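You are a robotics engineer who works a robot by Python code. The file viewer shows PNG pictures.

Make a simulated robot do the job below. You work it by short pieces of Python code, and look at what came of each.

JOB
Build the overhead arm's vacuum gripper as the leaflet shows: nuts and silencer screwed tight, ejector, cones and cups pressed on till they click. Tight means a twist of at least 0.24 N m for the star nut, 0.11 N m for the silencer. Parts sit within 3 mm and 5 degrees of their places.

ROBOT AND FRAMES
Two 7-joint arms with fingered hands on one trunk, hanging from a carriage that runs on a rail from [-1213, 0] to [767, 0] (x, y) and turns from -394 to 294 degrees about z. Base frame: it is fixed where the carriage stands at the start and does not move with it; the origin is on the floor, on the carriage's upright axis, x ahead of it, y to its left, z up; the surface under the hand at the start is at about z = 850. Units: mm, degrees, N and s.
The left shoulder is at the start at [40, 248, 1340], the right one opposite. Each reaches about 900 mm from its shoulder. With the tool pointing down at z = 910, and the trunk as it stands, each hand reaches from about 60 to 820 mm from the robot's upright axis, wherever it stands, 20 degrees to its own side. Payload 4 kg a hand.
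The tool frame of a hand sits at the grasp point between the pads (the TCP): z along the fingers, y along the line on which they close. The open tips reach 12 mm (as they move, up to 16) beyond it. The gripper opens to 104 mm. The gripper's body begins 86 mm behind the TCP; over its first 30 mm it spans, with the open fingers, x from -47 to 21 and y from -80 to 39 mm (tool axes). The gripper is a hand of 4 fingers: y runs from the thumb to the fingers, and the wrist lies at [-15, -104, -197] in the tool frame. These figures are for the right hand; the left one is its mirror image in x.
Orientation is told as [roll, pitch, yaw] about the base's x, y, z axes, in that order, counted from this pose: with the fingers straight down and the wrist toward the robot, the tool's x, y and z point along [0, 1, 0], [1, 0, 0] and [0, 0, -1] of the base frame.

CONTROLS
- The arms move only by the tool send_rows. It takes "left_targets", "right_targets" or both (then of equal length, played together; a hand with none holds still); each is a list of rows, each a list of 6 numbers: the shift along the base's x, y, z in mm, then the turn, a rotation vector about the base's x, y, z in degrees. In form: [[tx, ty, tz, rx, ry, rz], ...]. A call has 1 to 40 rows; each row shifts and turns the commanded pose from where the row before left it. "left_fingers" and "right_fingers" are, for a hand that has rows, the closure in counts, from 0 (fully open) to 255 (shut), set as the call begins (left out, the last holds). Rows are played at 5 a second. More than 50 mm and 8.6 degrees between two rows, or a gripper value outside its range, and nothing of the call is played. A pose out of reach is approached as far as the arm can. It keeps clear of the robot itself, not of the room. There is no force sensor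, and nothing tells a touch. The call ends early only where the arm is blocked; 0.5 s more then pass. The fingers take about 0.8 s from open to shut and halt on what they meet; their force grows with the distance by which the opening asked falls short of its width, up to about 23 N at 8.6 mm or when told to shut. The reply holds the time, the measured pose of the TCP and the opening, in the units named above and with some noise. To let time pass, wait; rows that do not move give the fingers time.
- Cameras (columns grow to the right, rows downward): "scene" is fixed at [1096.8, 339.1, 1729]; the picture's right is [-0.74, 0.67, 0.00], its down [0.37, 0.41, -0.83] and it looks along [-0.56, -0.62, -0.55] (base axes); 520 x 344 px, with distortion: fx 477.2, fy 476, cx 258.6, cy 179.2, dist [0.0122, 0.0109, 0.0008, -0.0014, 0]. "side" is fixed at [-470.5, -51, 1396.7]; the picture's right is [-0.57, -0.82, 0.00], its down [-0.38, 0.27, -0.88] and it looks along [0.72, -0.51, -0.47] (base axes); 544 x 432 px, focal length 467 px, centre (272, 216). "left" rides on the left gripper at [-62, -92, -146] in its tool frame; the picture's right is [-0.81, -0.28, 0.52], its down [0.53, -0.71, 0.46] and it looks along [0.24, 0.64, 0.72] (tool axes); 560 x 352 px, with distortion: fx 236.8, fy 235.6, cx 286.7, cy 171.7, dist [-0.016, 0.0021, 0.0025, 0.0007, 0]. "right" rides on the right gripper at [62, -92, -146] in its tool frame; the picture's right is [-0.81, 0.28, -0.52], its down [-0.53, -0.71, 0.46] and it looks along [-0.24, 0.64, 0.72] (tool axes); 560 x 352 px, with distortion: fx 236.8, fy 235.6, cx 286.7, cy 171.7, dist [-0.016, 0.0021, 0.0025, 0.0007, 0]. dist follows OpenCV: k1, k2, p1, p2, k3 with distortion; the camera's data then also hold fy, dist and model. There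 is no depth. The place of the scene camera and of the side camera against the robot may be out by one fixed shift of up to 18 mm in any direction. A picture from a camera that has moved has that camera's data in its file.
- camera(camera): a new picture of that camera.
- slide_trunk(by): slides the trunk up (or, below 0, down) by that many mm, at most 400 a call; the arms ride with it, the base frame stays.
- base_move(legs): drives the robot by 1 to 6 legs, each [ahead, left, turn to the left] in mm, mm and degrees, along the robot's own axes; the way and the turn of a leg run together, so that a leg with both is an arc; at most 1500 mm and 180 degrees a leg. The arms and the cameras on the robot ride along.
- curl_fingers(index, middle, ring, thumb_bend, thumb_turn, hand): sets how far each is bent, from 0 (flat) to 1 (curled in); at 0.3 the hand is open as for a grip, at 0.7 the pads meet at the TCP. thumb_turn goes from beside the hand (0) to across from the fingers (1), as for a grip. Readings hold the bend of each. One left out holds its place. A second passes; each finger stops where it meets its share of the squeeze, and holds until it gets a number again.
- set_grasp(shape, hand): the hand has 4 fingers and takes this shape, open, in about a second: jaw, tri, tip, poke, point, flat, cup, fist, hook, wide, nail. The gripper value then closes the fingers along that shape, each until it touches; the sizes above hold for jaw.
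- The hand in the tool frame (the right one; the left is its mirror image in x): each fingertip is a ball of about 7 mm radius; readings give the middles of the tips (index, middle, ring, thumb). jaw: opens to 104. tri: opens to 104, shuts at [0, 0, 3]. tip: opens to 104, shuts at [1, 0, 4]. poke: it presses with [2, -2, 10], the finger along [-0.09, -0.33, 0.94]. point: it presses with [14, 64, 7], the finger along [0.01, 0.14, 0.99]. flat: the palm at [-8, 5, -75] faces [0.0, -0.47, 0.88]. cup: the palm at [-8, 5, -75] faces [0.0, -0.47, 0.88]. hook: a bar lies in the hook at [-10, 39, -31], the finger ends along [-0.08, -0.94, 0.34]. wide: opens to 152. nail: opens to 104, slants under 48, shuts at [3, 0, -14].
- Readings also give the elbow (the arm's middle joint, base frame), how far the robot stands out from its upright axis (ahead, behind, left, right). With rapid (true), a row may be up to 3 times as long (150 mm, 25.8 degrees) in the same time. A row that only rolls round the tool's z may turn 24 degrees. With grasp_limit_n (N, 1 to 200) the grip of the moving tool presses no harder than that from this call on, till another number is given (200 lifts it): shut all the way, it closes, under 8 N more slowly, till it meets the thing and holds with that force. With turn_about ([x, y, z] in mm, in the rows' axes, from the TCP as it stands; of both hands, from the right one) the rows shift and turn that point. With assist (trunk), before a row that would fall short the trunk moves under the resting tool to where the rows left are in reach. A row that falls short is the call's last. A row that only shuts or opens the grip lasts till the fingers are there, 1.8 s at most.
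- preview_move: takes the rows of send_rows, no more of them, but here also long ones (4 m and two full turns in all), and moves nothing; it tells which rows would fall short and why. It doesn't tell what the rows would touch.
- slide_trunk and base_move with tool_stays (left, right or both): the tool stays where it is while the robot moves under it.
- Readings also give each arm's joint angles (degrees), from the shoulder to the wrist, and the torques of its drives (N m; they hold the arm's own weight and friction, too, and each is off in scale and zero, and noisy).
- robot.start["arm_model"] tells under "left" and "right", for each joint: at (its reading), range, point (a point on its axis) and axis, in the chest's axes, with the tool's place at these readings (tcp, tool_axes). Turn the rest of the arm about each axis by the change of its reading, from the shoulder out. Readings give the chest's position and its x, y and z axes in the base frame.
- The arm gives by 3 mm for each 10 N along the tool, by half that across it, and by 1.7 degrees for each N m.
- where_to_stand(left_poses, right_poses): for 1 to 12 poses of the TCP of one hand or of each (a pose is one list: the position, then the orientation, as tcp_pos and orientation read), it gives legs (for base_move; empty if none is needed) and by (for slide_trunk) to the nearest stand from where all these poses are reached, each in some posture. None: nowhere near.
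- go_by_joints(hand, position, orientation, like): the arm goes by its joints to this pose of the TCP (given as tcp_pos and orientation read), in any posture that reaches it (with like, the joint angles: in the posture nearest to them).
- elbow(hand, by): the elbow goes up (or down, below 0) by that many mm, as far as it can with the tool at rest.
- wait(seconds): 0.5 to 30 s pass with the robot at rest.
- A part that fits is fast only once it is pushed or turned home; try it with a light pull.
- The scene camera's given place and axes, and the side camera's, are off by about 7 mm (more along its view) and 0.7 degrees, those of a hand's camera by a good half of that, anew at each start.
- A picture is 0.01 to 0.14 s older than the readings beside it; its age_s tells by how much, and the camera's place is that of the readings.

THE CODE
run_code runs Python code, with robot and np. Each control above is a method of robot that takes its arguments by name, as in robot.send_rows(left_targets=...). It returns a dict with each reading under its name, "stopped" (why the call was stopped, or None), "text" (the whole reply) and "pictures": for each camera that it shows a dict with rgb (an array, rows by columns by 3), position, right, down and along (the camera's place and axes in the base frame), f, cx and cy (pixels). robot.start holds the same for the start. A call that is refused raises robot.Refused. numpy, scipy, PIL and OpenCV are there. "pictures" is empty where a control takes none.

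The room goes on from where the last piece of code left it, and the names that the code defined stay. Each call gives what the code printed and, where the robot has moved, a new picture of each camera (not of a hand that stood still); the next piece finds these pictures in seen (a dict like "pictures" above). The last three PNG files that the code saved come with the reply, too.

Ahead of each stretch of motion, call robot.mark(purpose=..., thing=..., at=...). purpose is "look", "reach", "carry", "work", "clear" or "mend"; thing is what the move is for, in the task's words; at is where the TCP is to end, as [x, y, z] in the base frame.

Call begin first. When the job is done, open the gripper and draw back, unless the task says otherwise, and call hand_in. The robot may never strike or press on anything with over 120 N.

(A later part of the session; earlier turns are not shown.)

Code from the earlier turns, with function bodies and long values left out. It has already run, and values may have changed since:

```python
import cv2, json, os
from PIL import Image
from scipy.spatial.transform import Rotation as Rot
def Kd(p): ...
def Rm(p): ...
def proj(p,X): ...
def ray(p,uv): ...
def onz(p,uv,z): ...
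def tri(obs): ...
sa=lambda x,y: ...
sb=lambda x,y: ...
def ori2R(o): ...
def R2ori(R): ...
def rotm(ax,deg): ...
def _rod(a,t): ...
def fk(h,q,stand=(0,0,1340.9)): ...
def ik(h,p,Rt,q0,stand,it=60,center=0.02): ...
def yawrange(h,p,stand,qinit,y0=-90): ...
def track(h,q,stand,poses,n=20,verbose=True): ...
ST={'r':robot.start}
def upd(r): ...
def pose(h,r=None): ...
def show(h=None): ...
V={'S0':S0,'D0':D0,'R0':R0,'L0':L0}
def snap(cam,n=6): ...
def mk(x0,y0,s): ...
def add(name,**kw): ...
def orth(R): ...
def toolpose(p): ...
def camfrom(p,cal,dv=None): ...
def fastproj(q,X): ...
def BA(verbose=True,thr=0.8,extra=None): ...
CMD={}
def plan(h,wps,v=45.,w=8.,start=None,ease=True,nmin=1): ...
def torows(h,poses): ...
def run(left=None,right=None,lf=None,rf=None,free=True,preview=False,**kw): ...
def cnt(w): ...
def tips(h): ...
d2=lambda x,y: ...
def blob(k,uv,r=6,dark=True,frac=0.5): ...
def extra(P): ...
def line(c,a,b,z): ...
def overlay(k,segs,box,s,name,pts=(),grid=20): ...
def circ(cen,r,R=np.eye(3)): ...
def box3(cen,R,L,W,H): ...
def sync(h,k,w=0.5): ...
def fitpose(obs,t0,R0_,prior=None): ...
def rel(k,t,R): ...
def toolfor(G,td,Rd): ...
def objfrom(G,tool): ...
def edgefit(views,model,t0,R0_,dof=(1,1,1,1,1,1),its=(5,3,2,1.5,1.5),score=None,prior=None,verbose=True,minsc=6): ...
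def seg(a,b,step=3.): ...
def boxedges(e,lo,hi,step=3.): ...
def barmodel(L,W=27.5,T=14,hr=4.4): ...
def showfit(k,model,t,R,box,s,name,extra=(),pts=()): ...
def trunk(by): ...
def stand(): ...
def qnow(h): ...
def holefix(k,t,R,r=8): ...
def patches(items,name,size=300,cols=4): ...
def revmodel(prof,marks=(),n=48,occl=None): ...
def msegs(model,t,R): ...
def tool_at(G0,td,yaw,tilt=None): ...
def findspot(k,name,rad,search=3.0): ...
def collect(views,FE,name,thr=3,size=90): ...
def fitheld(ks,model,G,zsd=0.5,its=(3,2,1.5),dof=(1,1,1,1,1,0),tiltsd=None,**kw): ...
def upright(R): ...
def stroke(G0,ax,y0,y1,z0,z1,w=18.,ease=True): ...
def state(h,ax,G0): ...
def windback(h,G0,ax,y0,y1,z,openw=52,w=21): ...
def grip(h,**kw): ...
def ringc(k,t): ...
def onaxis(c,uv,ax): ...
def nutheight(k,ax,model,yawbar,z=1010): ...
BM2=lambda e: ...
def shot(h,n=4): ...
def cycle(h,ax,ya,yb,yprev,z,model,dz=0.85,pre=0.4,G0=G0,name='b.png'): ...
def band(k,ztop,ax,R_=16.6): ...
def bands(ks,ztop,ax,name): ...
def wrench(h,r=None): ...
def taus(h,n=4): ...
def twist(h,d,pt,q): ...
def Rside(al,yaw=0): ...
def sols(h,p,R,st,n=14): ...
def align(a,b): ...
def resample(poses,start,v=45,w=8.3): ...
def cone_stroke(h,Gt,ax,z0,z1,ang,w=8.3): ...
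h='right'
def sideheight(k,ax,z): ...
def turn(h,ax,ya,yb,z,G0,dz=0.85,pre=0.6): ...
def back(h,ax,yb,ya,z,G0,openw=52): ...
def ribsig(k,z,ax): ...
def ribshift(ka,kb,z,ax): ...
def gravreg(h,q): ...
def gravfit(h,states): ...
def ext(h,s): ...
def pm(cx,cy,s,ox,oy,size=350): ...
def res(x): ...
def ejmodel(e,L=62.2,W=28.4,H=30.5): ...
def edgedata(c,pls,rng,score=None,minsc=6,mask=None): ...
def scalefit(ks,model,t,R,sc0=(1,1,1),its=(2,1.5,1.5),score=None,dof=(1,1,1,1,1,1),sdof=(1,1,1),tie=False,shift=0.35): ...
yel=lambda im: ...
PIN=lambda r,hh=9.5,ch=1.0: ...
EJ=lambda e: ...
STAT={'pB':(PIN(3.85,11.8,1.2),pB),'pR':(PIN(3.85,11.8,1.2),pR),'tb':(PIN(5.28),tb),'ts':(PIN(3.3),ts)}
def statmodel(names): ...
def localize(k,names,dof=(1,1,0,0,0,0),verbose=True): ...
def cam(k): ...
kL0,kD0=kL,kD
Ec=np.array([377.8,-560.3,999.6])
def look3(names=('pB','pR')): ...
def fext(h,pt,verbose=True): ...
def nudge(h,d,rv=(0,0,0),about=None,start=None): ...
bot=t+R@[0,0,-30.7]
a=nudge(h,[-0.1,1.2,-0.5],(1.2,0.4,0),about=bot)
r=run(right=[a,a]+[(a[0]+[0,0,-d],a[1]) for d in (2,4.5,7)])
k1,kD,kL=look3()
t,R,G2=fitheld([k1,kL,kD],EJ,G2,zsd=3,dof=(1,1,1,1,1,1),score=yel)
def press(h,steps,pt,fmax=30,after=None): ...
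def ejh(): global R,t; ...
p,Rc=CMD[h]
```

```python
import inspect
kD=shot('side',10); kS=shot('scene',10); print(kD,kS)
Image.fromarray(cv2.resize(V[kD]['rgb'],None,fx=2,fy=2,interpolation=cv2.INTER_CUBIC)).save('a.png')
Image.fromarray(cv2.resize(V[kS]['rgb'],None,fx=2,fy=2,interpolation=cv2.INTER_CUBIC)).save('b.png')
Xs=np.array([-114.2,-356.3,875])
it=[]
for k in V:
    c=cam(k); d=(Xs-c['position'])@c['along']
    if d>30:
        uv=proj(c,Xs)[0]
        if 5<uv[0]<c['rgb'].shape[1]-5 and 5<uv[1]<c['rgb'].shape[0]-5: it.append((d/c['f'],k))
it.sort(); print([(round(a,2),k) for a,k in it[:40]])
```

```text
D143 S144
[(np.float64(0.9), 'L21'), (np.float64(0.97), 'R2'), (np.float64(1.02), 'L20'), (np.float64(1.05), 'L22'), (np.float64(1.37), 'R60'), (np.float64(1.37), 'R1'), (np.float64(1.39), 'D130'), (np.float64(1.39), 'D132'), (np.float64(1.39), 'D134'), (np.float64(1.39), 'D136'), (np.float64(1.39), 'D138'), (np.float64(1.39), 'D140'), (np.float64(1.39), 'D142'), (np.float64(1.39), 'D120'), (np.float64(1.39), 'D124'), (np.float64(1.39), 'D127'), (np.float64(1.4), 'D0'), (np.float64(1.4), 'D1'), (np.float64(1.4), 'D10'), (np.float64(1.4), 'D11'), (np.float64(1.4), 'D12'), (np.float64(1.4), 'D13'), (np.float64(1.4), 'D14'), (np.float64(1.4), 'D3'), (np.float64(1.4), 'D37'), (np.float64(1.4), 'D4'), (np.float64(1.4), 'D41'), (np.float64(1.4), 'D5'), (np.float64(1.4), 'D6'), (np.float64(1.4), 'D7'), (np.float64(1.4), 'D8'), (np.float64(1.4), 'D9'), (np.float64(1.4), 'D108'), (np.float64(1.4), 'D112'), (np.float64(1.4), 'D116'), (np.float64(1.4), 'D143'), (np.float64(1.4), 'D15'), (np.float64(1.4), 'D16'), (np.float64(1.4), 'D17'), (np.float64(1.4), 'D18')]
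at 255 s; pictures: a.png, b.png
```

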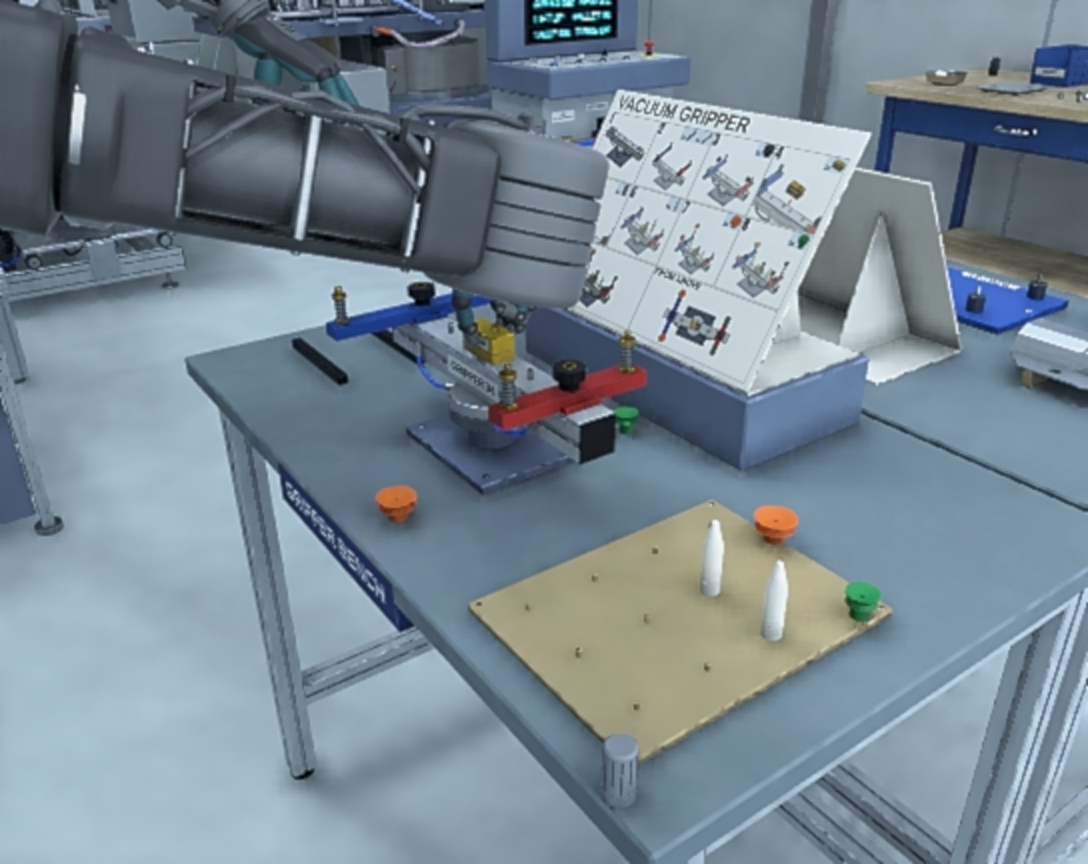

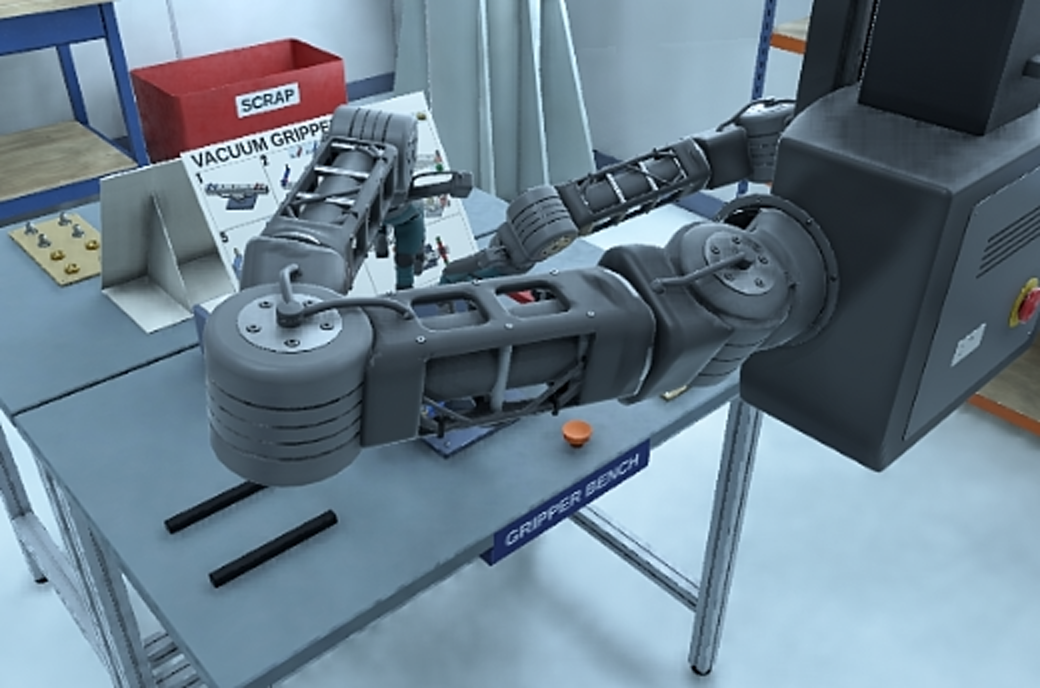

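```python
patches([(k,Xs,35,[]) for k in ['L21','R2','L20','L22','R60','R1',kD,'S0']],'a.png',size=350)
Xp=np.array([361.7,-560.4,1003])
kL=shot('left',10); kR=shot('right',6); print(kL,kR)
patches([(k,Xp,35,[]) for k in [kL,kR,kD,'R126']],'b.png',size=350)
```

```text
L145 R146
at 255 s; pictures: a.png, b.png
```

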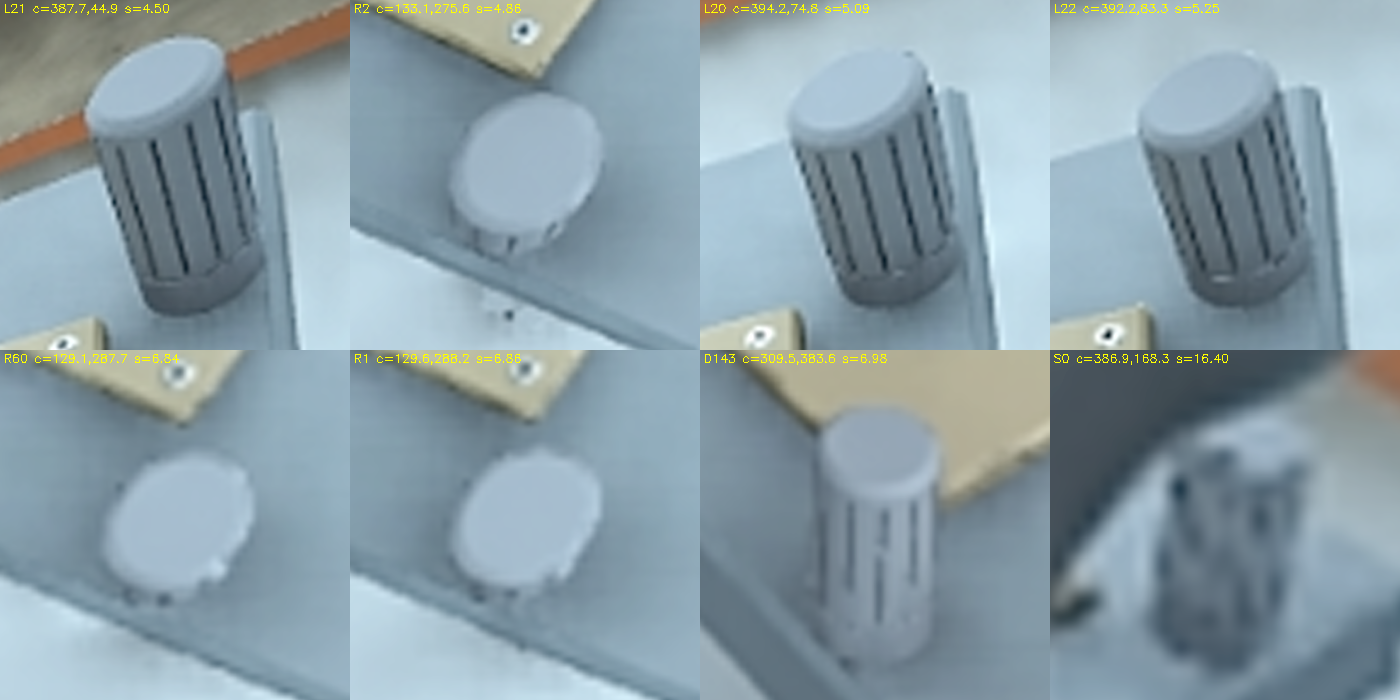

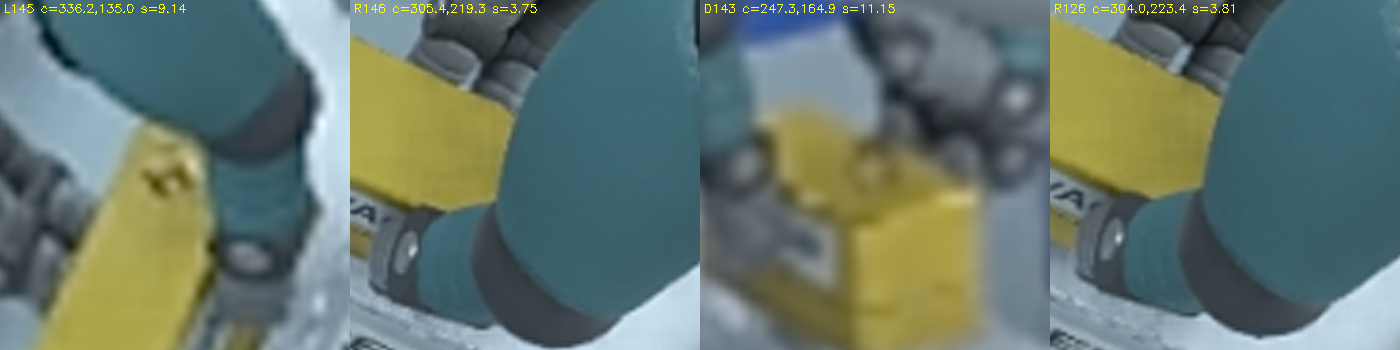

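```python
def SILm(r=11.5,H=45,ch=1.5): return revmodel([(r,-H),(r,-ch),(r-ch,0)],marks=[],n=36)
V[kD]['shift']=V[kD0]['shift']
t,R,sc=scalefit(['L21','R2','L20','L22',kD,'R60'],SILm(),np.array([-114.2,-356.3,895.5]),np.eye(3),dof=(1,1,1,0,0,0),sdof=(1,0,1),tie=True,its=(2.5,2,1.5,1.5))
print(11.5*sc[0],45*sc[2])
SIL=SILm(11.5*sc[0],45*sc[2]); tS=t.copy()
patches([(k,Xs,35,(lambda c:[tS+pl for pl in SIL(c['position']-tS)])) for k in ['L21','R2','L20','L22','R60','R1',kD,'S0']],'a.png',size=350)
print(stand()); q=qnow('right')
for yaw in (-60,-90,-120,-150,-180):
    print(yaw); track('right',q,stand(),[([370,-555,1080],[0,0,-90]),([-60,-380,1000],[0,0,yaw]),([-114,-356,882],[0,0,yaw])])
```

```text
fit [-114.29, -356.35, 896.43] [0.0, 0.0, 0.0] scale [1.077, 1.077, 1.06] med 0.16 shifts [0.2, 0.1, 0.1, 0.2, 0.2, 0.5]
12.382710368991866 47.69636538184747
(300.3, np.float64(-89.0832540846663), 1338.7)
-60
[370, -555, 1080] [  0.   0. -90.] err 0.0 [ 71.  12. -79.  93.  36. -89.  77.] elbow [  17.8 -353.1 1241.5]
[-60, -380, 1000] [  0.   0. -60.] err 0.0 [ 24. 104. -58. 130.  69. -20.  13.] elbow [-268.4  -42.  1394.5]
[-114, -356, 882] [  0.   0. -60.] err 0.0 [  4.  96. -55. 115.  59.  -5.  12.] elbow [-272.3  -66.  1349.3]
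-90
[370, -555, 1080] [  0.   0. -90.] err 0.0 [ 71.  12. -79.  93.  36. -89.  77.] elbow [  17.8 -353.1 1241.5]
[-60, -380, 1000] [  0.   0. -90.] err 0.0 [ 26. 102. -60. 138.  29. -41.  74.] elbow [-270.6  -45.7 1380. ]
[-114, -356, 882] [  0.   0. -90.] err 0.0 [ 12.  95. -65. 123.   0. -29.  92.] elbow [-272.7  -62.2 1340. ]
-120
[370, -555, 1080] [  0.   0. -90.] err 0.0 [ 71.  12. -79.  93.  36. -89.  77.] elbow [  17.8 -353.1 1241.5]
[-60, -380, 1000] [   0.    0. -120.] err 0.0 [ 28.  91. -59. 141.  26. -71.  99.] elbow [-271.9  -72.2 1329.2]
[-114, -356, 882] [   0.    0. -120.] err 0.0 [  6.  88. -56. 127.   7. -57. 108.] elbow [-270.4  -69.9 1304.7]
-150
[370, -555, 1080] [  0.   0. -90.] err 0.0 [ 71.  12. -79.  93.  36. -89.  77.] elbow [  17.8 -353.1 1241.5]
[-60, -380, 1000] [   0.    0. -150.] err 0.0 [ 36.  78. -62. 137.  32. -99. 120.] elbow [-258.2 -115.1 1271.7]
[-114, -356, 882] [   0.    0. -150.] err 0.0 [  2.  76. -45. 125.  16. -82. 120.] elbow [-256.9  -73.3 1241.1]
-180
[370, -555, 1080] [  0.   0. -90.] err 0.0 [ 71.  12. -79.  93.  36. -89.  77.] elbow [  17.8 -353.1 1241.5]
[-60, -380, 1000] [   0.    0. -180.] err 0.0 [  57.   70.  -80.  128.   49. -112.  148.] elbow [-239.9 -168.1 1266.6]
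[-114, -356, 882] [   0.    0. -180.] err 0.0 [  10.   66.  -46.  118.   27. -102.  138.] elbow [-235.2  -95.8 1195.1]
at 255 s; pictures: a.png
```

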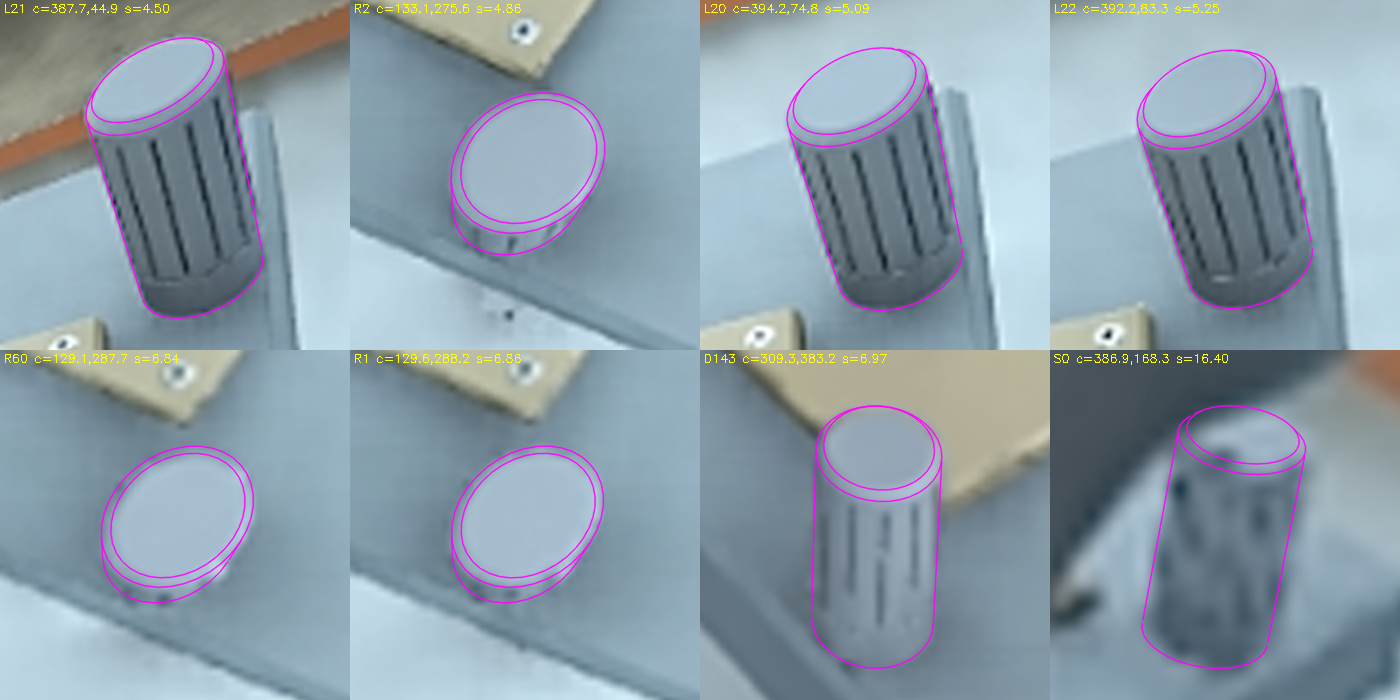

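```python
h='right'
robot.mark(purpose='clear',thing='ejector',at=[366,-556,1045])
p,Rc=CMD[h]; p0=p+[0,0,-3.5]
ps=[(p0,Rc),(p0,Rc)]+plan(h,[([377.5,-560,1020],[8,0,-89.5]),([366,-556,1048],[0,0,-90])],v=25,start=(p0,Rc))
run(right=ps,rf=cnt(50))
k1,kD,kL=look3(); print(k1,kD,kL)
patches([(k,Xp,25,[]) for k in [kL,k1,kD]],'b.png',size=450,cols=3)
```

```text
right at [ 363.8 -558.  1048. ] [0.3, -0.3, -90.0] err [-2.2 -2.   0. ] [-0.3, -0.3, 0.0] w 50.6 q [79, 14, -93, 92, 42, -80, 85] rows 6 t 256.3
R147 camera shift [0.8, 0.8, -0.0]
L149 camera shift [0.33, 1.06, -0.0]
R147 D148 L149
at 256 s; pictures: scene, right, side, b.png
```

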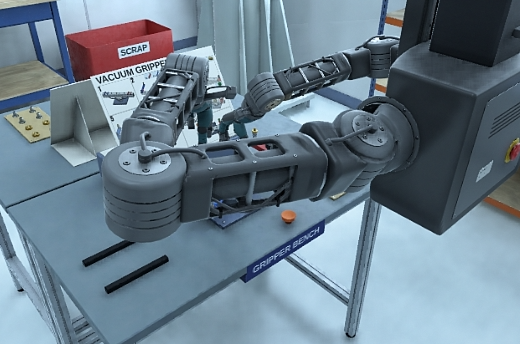

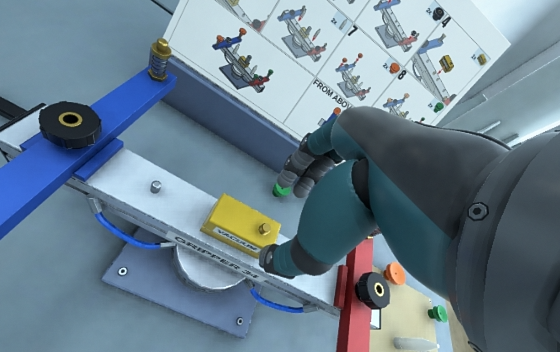

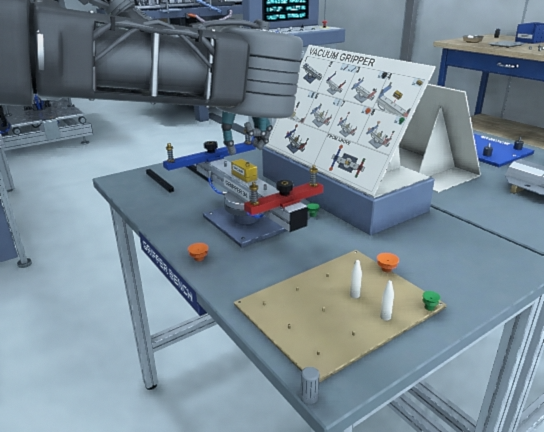

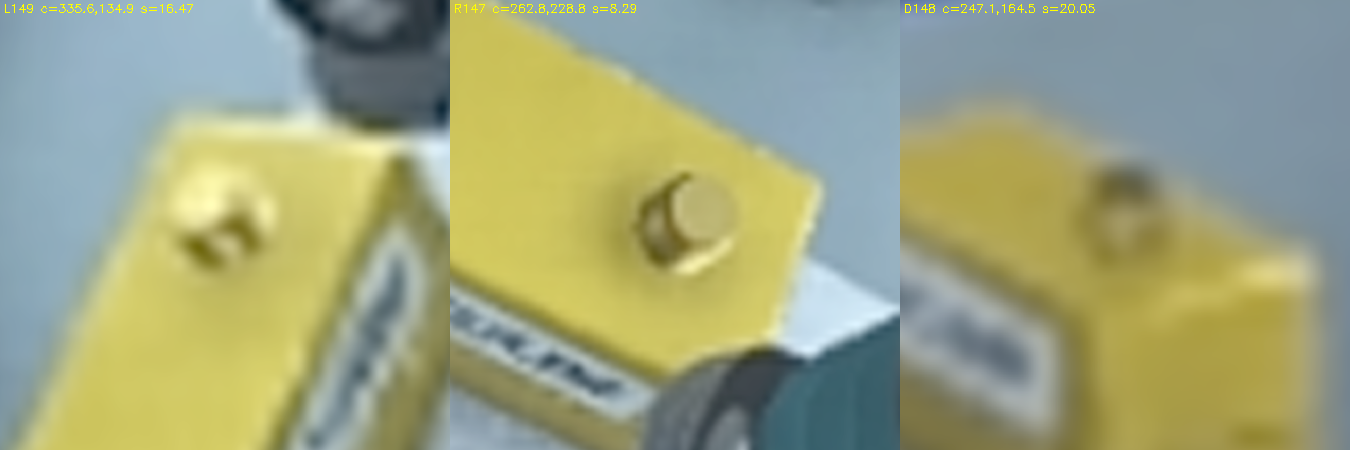

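```python
print(STAT.keys(), [STAT[n][1] for n in STAT])
localize(k1,('pB','tb'))
localize(k1,('pB',))
te,Re=edgefit([cam(k) for k in (k1,kD,kL)],EJ,np.array([377.6,-560.4,999.3]),np.eye(3),dof=(1,1,1,0,0,1),its=(2,1.5,1.5),score=yel)
PORT=revmodel([(3.8,-7),(3.8,-1.2),(2.8,0)],n=24)
tp,_=edgefit([cam(k) for k in (k1,kD,kL)],PORT,np.array([361.7,-560.4,1006.3]),np.eye(3),dof=(1,1,1,0,0,0),its=(2,1.5,1.2))
sg=lambda c:[tp+pl for pl in PORT(c['position']-tp)]+[te+pl@Re.T for pl in EJ(Re.T@(c['position']-te))]+[STAT['pB'][1]+pl for pl in STAT['pB'][0](c['position']-STAT['pB'][1])]
patches([(k,Xp,25,sg) for k in [kL,k1,kD]]+[(k,[400,-560,990],75,sg) for k in [kL,k1,kD]],'b.png',size=450,cols=3)
```

```text
dict_keys(['pB', 'pR', 'tb', 'ts']) [array([ 463. , -560.3,  980.6]), array([ 293. , -560.3,  980.6]), array([ 395.8, -560.3,  978.4]), array([ 359.8, -560.3,  978.4])]
R147 camera shift [0.85, 0.76, -0.0]
R147 camera shift [0.77, 0.89, -0.0]
fit [377.7, -559.97, 1000.08] [0.0, 0.0, 0.5] n 528 med 0.26 sd [0.06, 0.06, 0.11, 0.11]
fit [362.47, -560.05, 1010.36] [0.0, 0.0, 0.0] n 177 med 0.51 sd [0.13, 0.2, 0.28]
at 256 s; pictures: b.png
```

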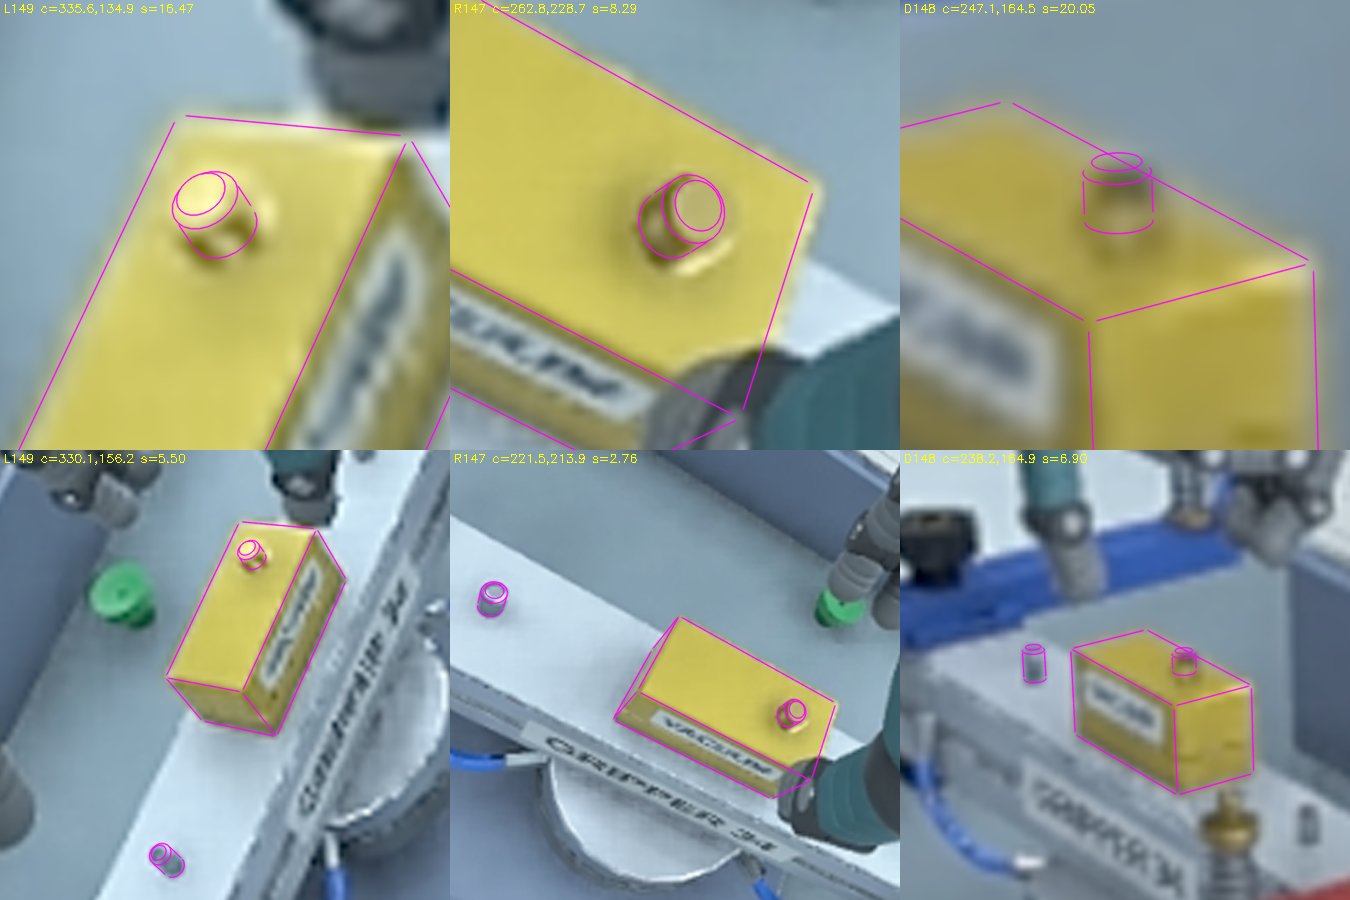

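```python
for r_,H in ((4.5,9),(4.8,10),(5,10),(4.8,8.5),(4.8,11)):
    PORT=revmodel([(r_,-H),(r_,-1.3),(r_-1.3,0)],n=24)
    tp,_=edgefit([cam(k) for k in (k1,kD,kL)],PORT,np.array([361.7,-560.3,999.6+H]),np.eye(3),dof=(1,1,0,0,0,0),its=(1.5,1.2,1.2))
r_,H=4.8,10
PORT=revmodel([(r_,-H),(r_,-1.3),(r_-1.3,0)],n=24); tp,_=edgefit([cam(k) for k in (k1,kD,kL)],PORT,np.array([361.7,-560.3,999.6+H]),np.eye(3),dof=(1,1,0,0,0,0),its=(1.5,1.2,1.2))
sg=lambda c:[tp+pl for pl in PORT(c['position']-tp)]
patches([(k,tp-[0,0,4],14,sg) for k in [kL,k1,kD]]+[(k,tp-[0,0,4],14,[]) for k in [kL,k1,kD]],'b.png',size=450,cols=3)
```

```text
fit [361.21, -561.27, 1008.6] [0.0, 0.0, 0.0] n 203 med 0.37 sd [0.09, 0.09]
fit [361.36, -560.66, 1009.6] [0.0, 0.0, 0.0] n 208 med 0.44 sd [0.09, 0.1]
fit [361.22, -560.21, 1009.6] [0.0, 0.0, 0.0] n 190 med 0.39 sd [0.08, 0.1]
fit [361.03, -561.29, 1008.1] [0.0, 0.0, 0.0] n 196 med 0.37 sd [0.09, 0.11]
fit [361.51, -560.07, 1010.6] [0.0, 0.0, 0.0] n 211 med 0.48 sd [0.09, 0.1]
fit [361.36, -560.66, 1009.6] [0.0, 0.0, 0.0] n 208 med 0.44 sd [0.09, 0.1]
at 256 s; pictures: b.png
```

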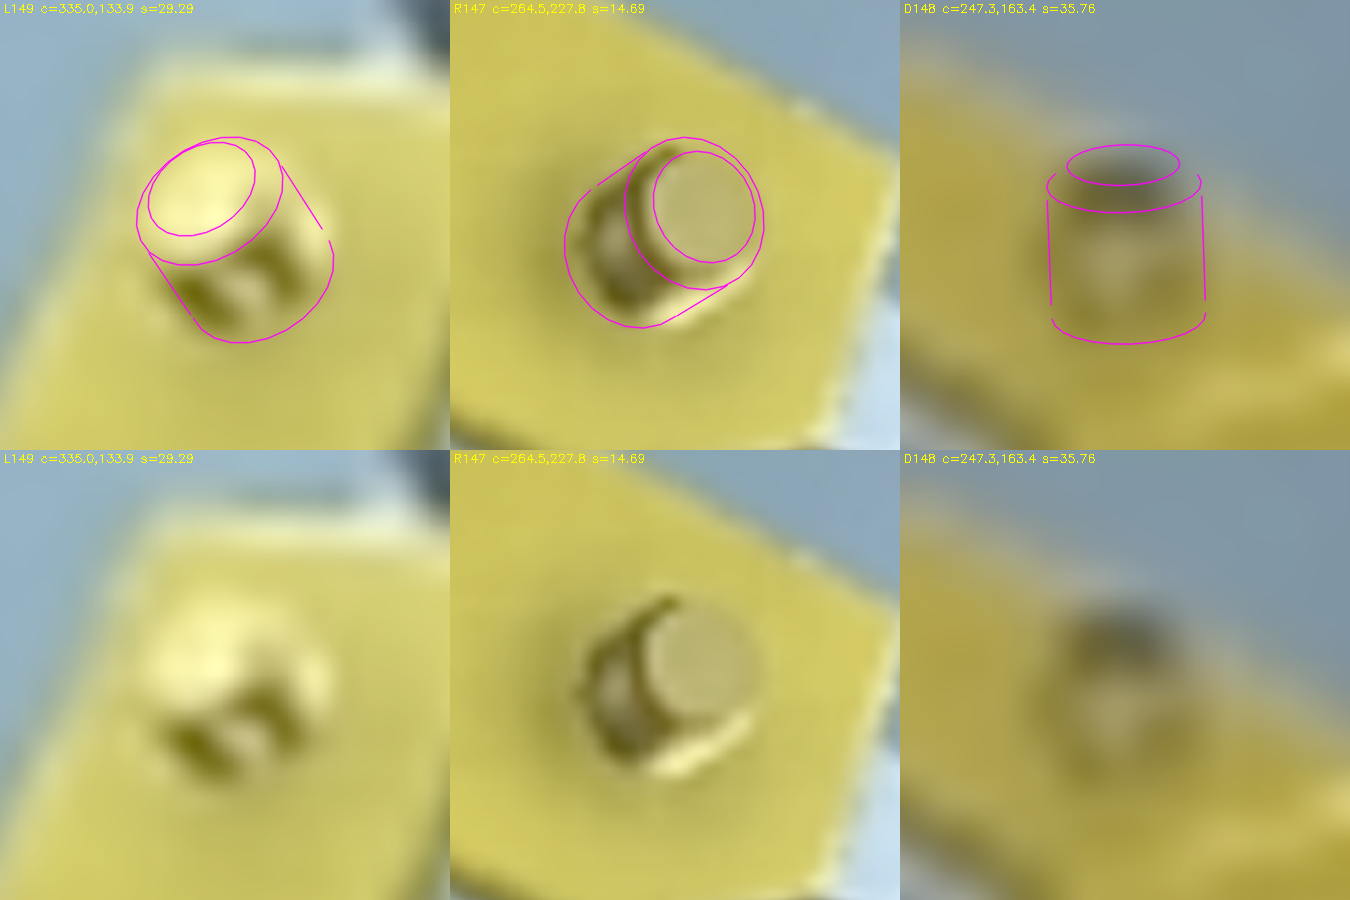

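```python
axS=np.array([361.3,-560.3]); PORT=revmodel([(4.8,-9.5),(4.8,-3.2),(3.7,0)],n=24); STAT['port']=(PORT,np.array([361.3,-560.3,1009.0]))
SIL=SILm(12.1,46.0,1.5); tS=np.array([-114.3,-356.35,896.4])
G0=np.array([0.3,-1.0,-16.0])
sync(h,k1,0.5)
pg,Rg=tool_at(G0,tS,-90); print(pg)
robot.mark(purpose='reach',thing='silencer',at=pg.tolist())
ps=plan(h,[([320,-530,1072],[0,0,-90]),([180,-450,1072],None),([-20,-378,1010],None),(pg+[4,-1,65],None),(pg+[0,0,42],None)],v=45)
print(len(ps)); run(right=ps)
k1=shot(h,6); kD=shot('side',8); V[kD]['shift']=V[kD0]['shift']
t1,_=edgefit([cam(k1)],SIL,tS,np.eye(3),dof=(1,1,0,0,0,0),its=(4,2,1.5))
t2,_=edgefit([cam(kD)],SIL,tS,np.eye(3),dof=(1,1,0,0,0,0),its=(2,1.5))
patches([(k,tS-[0,0,10],50,(lambda c:[t1+pl for pl in SIL(c['position']-t1)])) for k in [k1,kD]],'b.png',size=500,cols=2)
```

```text
[-114.6 -357.4  880.4]
15
right at [-116.2 -359.2  920.2] [0.0, 0.0, -90.0] err [-1.6 -1.8 -2.2] [0.0, 0.0, 0.0] w 50.6 q [66, 100, -111, 128, 17, -30, 72] rows 15 t 259.6
fit [-114.67, -357.42, 896.4] [0.0, 0.0, 0.0] n 143 med 0.41 sd [0.06, 0.08]
fit [-114.44, -356.02, 896.4] [0.0, 0.0, 0.0] n 141 med 0.47 sd [0.14, 0.12]
at 260 s; pictures: scene, right, side, b.png
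```

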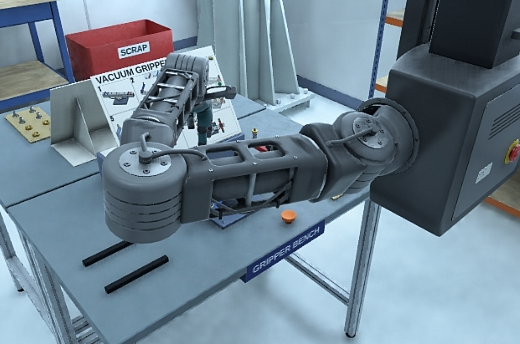

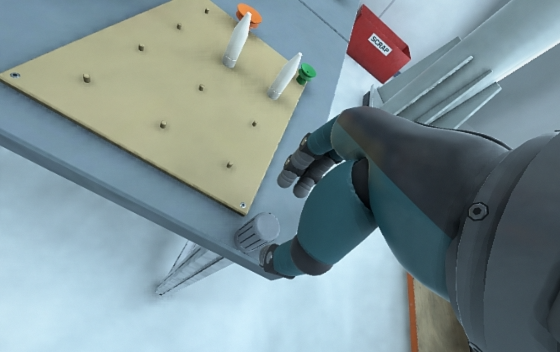

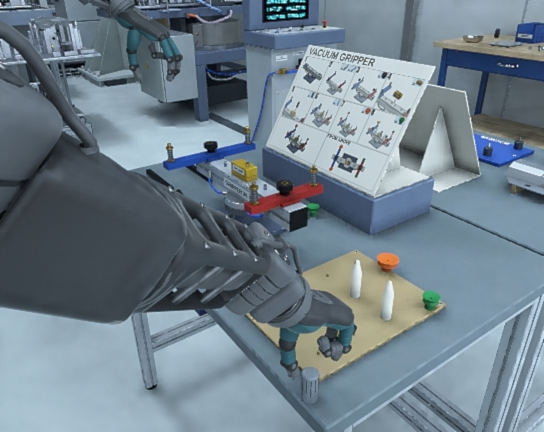

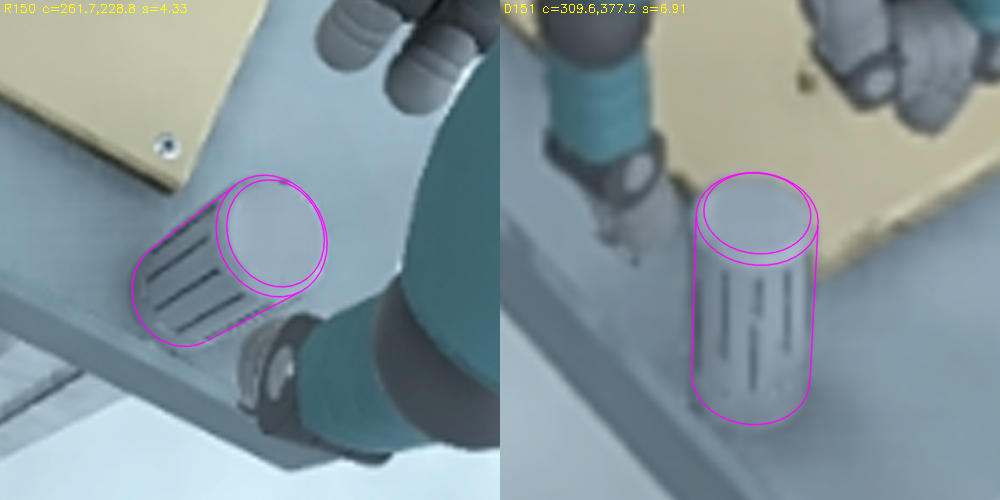

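```python
t1,R1_,sc=scalefit([k1],SIL,t1,np.eye(3),dof=(1,1,0,0,0,0),sdof=(1,0,0),tie=True)
print(cam(k1)['tool'][0],CMD[h][0]); sync(h,k1,0.8)
pg,Rg=tool_at(G0,t1,-90)
robot.mark(purpose='reach',thing='silencer',at=pg.tolist())
run(right=plan(h,[(pg+[0,0,25],Rg),(pg,Rg)],v=16))
k2=shot(h,4)
t2,_=edgefit([cam(k2)],SIL,t1,np.eye(3),dof=(1,1,0,0,0,0),its=(3,2,1.5)); print(rel(k2,t2,np.eye(3))[0])
patches([(k,tS-[0,0,15],45,(lambda c:[t2+pl for pl in SIL(c['position']-t2)])) for k in [k2]],'b.png',size=500,cols=1)
```

```text
fit [-114.76, -357.55, 896.4] [0.0, 0.0, 0.0] scale [1.024, 1.024, 1.0] med 0.15 shifts [0.0]
[-116.  -359.   920.4] [-114.6 -357.4  922.4]
right at [-115.8 -358.9  881.5] [-0.1, -0.1, -90.0] err [-0.7 -0.4  1.1] [-0.1, 0.1, -0.0] w 50.6 q [65, 95, -116, 123, 6, -30, 84] rows 5 t 261.1
fit [-114.38, -356.0, 896.4] [0.0, 0.0, 0.0] n 123 med 0.51 sd [0.08, 0.12]
[  1.4  -2.7 -14.9]
at 261 s; pictures: scene, right, side, b.png
```

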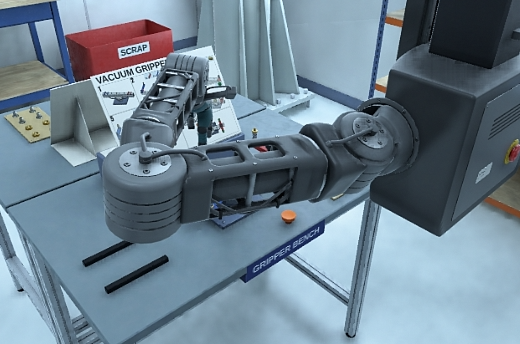

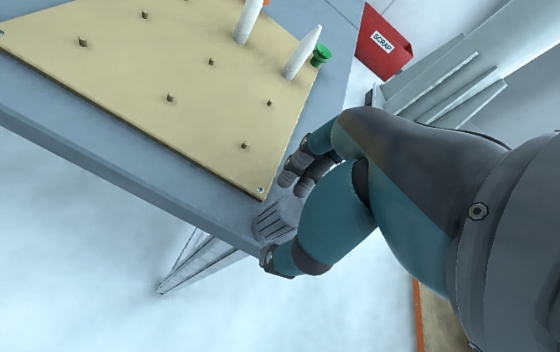

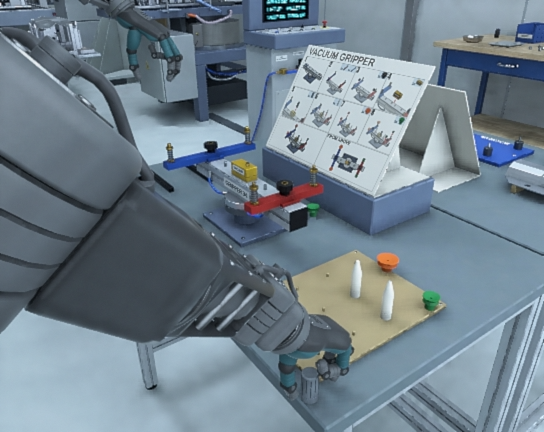

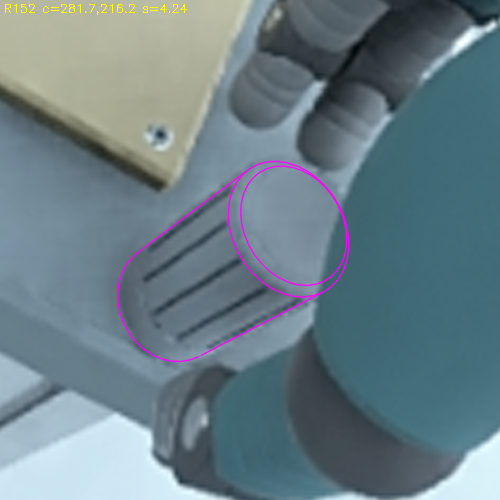

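```python
for ch in (1.5,2.0,2.5):
    t,R,sc=scalefit(['L21','R2','L20','L22',kD,k1,k2],SILm(12.2,45.5,ch),np.array([-114.3,-356.35,896.0]),np.eye(3),dof=(1,1,1,0,0,0),sdof=(1,0,1),tie=True,its=(2,1.5,1.5),shift=0.6); print(12.2*sc[0],45.5*sc[2])
for H in (44.5,45,45.5):
  for kk in (k1,k2):
    M=SILm(12.3,H,1.8); t2,_=edgefit([cam(kk)],M,np.array([-114.4,-356.5,850.4+H]),np.eye(3),dof=(1,1,0,0,0,0),its=(2,1.5,1.2)); print(H,kk,rel(kk,t2,np.eye(3))[0])
patches([(k,tS-[0,0,20],40,[]) for k in [k1,k2]],'b.png',size=600,cols=2)
```

```text
fit [-114.31, -356.55, 896.68] [0.0, 0.0, 0.0] scale [1.017, 1.017, 1.048] med 0.15 shifts [0.3, 0.2, 0.2, 0.4, 0.3, 0.6, 0.7]
12.41038050153362 47.662290801235216
fit [-114.21, -356.49, 897.01] [0.0, 0.0, 0.0] scale [1.021, 1.021, 1.05] med 0.13 shifts [0.3, 0.3, 0.2, 0.4, 0.2, 0.4, 0.8]
12.462294886418109 47.77589191809589
fit [-114.15, -356.5, 897.24] [0.0, 0.0, 0.0] scale [1.029, 1.029, 1.051] med 0.15 shifts [0.3, 0.3, 0.3, 0.4, 0.2, 0.4, 0.8]
12.547990678668393 47.827199860688005
fit [-115.14, -358.1, 894.9] [0.0, 0.0, 0.0] n 131 med 0.28 sd [0.06, 0.07]
44.5 R150 [ 0.9 -0.9 25.5]
fit [-114.52, -356.01, 894.9] [0.0, 0.0, 0.0] n 112 med 0.35 sd [0.07, 0.1]
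44.5 R152 [  1.3  -2.7 -13.4]
fit [-114.99, -357.84, 895.4] [0.0, 0.0, 0.0] n 130 med 0.26 sd [0.06, 0.07]
45 R150 [ 1.1 -1.2 25. ]
fit [-114.41, -355.89, 895.4] [0.0, 0.0, 0.0] n 108 med 0.41 sd [0.07, 0.11]
45 R152 [  1.4  -2.8 -13.9]
fit [-114.81, -357.58, 895.9] [0.0, 0.0, 0.0] n 135 med 0.25 sd [0.06, 0.07]
45.5 R150 [ 1.2 -1.4 24.5]
fit [-114.68, -356.51, 895.9] [0.0, 0.0, 0.0] n 112 med 0.38 sd [0.07, 0.1]
45.5 R152 [  1.1  -2.2 -14.4]
at 261 s; pictures: b.png
```

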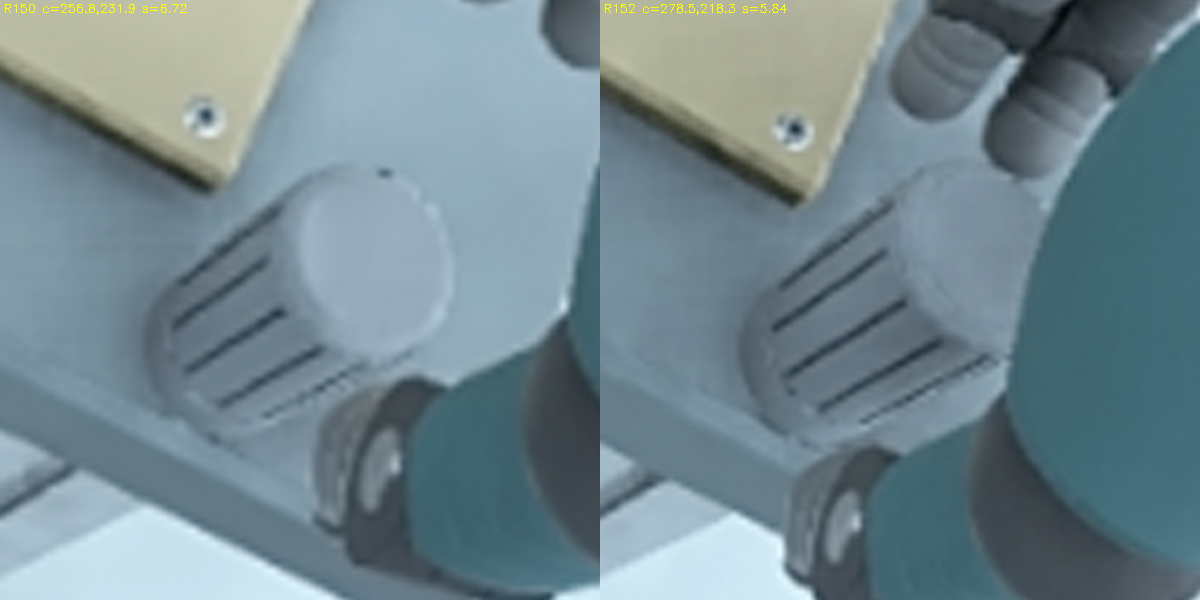

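```python
SIL=SILm(12.3,46,2.0); tS=np.array([-114.4,-356.4,896.3])
grip(h); print(ST['r']['right_fingertips'])
k3=shot(h,6); kD=shot('side',8); V[kD]['shift']=V[kD0]['shift']
t3,R3=edgefit([cam(k3),cam(kD)],SIL,tS,np.eye(3),dof=(1,1,0,1,1,0),its=(2,1.5,1.2)); print(rel(k3,t3,R3))
patches([(k,tS-[0,0,20],40,(lambda c:[t3+pl@R3.T for pl in SIL(R3.T@(c['position']-t3))])) for k in [k3,kD]],'b.png',size=600,cols=2)
```

```text
right at [-115.9 -359.   881.6] [-0.1, -0.1, -90.0] err [-0.8 -0.5  1.2] [-0.1, 0.1, -0.0] w 16.3 q [65, 95, -116, 123, 6, -30, 84] rows 1 t 262.8
[[9.2, 13.0, 4.2], [-9.1, 11.4, 4.8], [-24.8, -6.5, -57.2], [-0.6, -20.7, 3.1]]
fit [-114.0, -357.25, 896.3] [2.3, 2.3, 0.1] n 224 med 0.41 sd [0.09, 0.1, 0.22, 0.2]
(array([  1.8,  -1.6, -14.7]), array([[ 1., -0.,  0.],
       [-0., -1.,  0.],
       [ 0., -0., -1.]]))
at 263 s; pictures: scene, right, side, b.png
```

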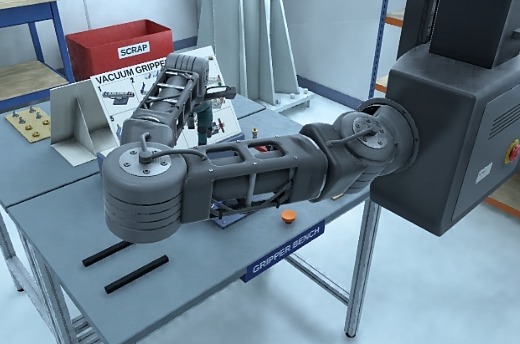

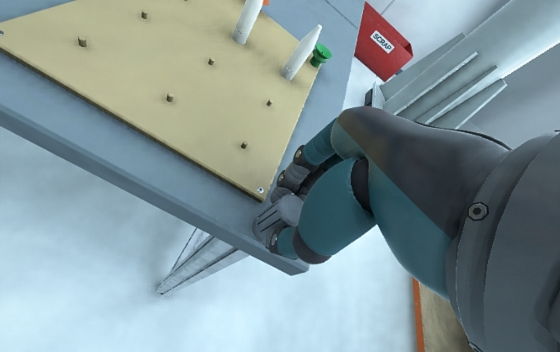

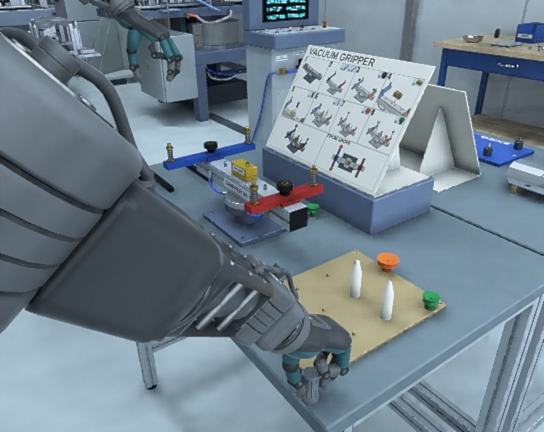

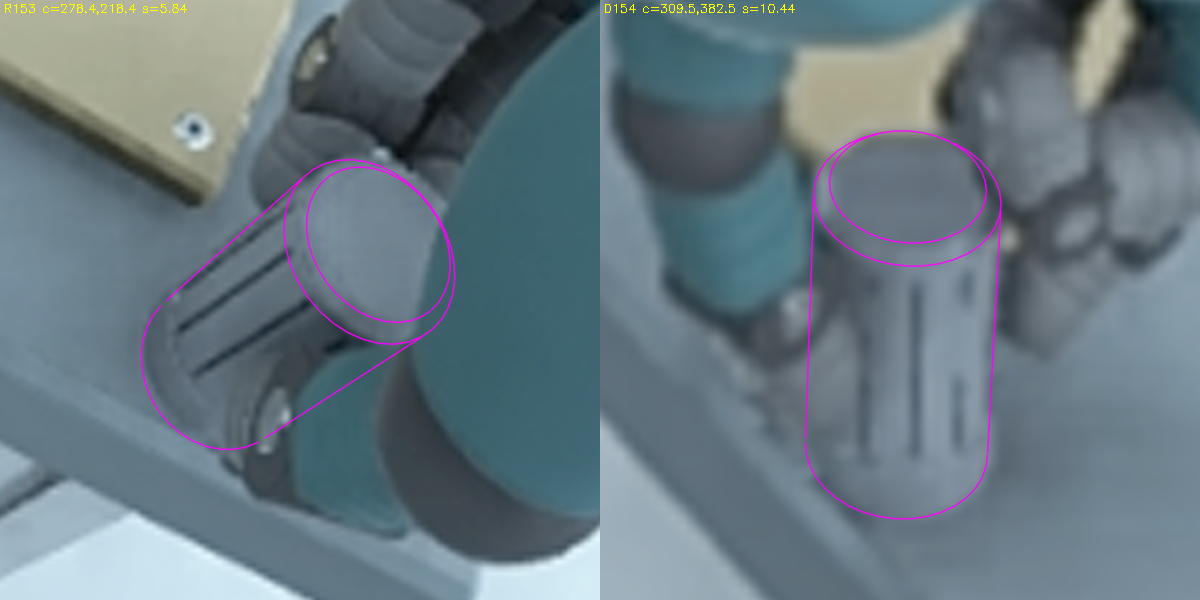

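```python
G0=np.array([1.2,-2.6,-14.7]); Gs=(G0.copy(),np.diag([1.,-1,-1]))
sync(h,k3,0.6)
p=CMD[h][0]
pt,Rt=tool_at(G0,[axS[0],axS[1],1009+46+6],40)
wps=[(p+[2,-2,45],[0,0,-90]),([-40,-390,1030],[0,0,-70]),([130,-470,1085],[0,0,-25]),([300,-545,1085],[0,0,25]),(pt+[-3,0,18],Rt),(pt,Rt)]
q=track(h,qnow(h),stand(),wps)
q=track(h,q,stand(),[(pt,[0,0,y]) for y in (0,-40,-80,-120,-150,-165)])
ps=plan(h,wps,v=45); print(len(ps)); run(right=ps+stroke(G0,axS,40,-160,1061,1061,w=20),preview=True)
```

```text
[-113.6 -360.7  926.1] [  0.   0. -90.] err 0.0 [ 17. 101. -65. 128.  10. -29.  87.] elbow [-272.4  -51.8 1372.4]
[-40, -390, 1030] [  0.   0. -70.] err 0.0 [ 19. 105. -48. 136.  53. -29.  41.] elbow [-267.7  -47.9 1402.8]
[130, -470, 1085] [  0.   0. -25.] err 0.0 [ 44.  59. -46. 118.  82. -66. -17.] elbow [-214.1 -191.6 1219.5]
[300, -545, 1085] [ 0.  0. 25.] err 0.0 [ 68.  19. -64.  72.  98. -86. -67.] elbow [ -22.7 -343.8 1233.2]
[ 361.1 -559.5 1064.3] [ 0.  0. 40.] err 0.0 [ 72.   1. -65.  47.  97. -93. -86.] elbow [  78.8 -356.5 1249.2]
[ 364.1 -559.5 1046.3] [ 0.  0. 40.] err 0.0 [ 70.  -0. -64.  45.  95. -92. -88.] elbow [  85.5 -353.5 1241.3]
[ 364.1 -559.5 1046.3] [0. 0. 0.] err 0.0 [ 63.  15. -64.  74.  83. -70. -41.] elbow [   1.3 -337.5 1204.8]
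[ 364.1 -559.5 1046.3] [  0.   0. -40.] err 0.0 [ 62.  20. -70.  91.  54. -64.  16.] elbow [ -28.5 -328.4 1199.8]
[ 364.1 -559.5 1046.3] [  0.   0. -80.] err 0.0 [ 65.  15. -76.  93.  33. -81.  65.] elbow [   1.3 -339.1 1208.4]
[ 364.1 -559.5 1046.3] [   0.    0. -120.] err 0.0 [  71.    3.  -82.   81.   34. -103.  102.] elbow [  67.8 -352.7 1234.2]
[ 364.1 -559.5 1046.3] [   0.    0. -150.] err 0.0 [  77.   -7.  -88.   64.   47. -111.  126.] elbow [ 124.3 -353.3 1265.3]
[ 364.1 -559.5 1046.3] [   0.    0. -165.] err 0.0 [  80.  -12.  -91.   53.   57. -113.  137.] elbow [ 154.2 -348.1 1281.1]
20
every row is in reach
right fingertips at the last pose, as now bent (base frame): [[350.0, -573.0, 1043.0], [345.0, -555.0, 1043.0], [357.0, -534.0, 1104.0], [378.0, -553.0, 1044.0]]
at 263 s; pictures: scene, side
```

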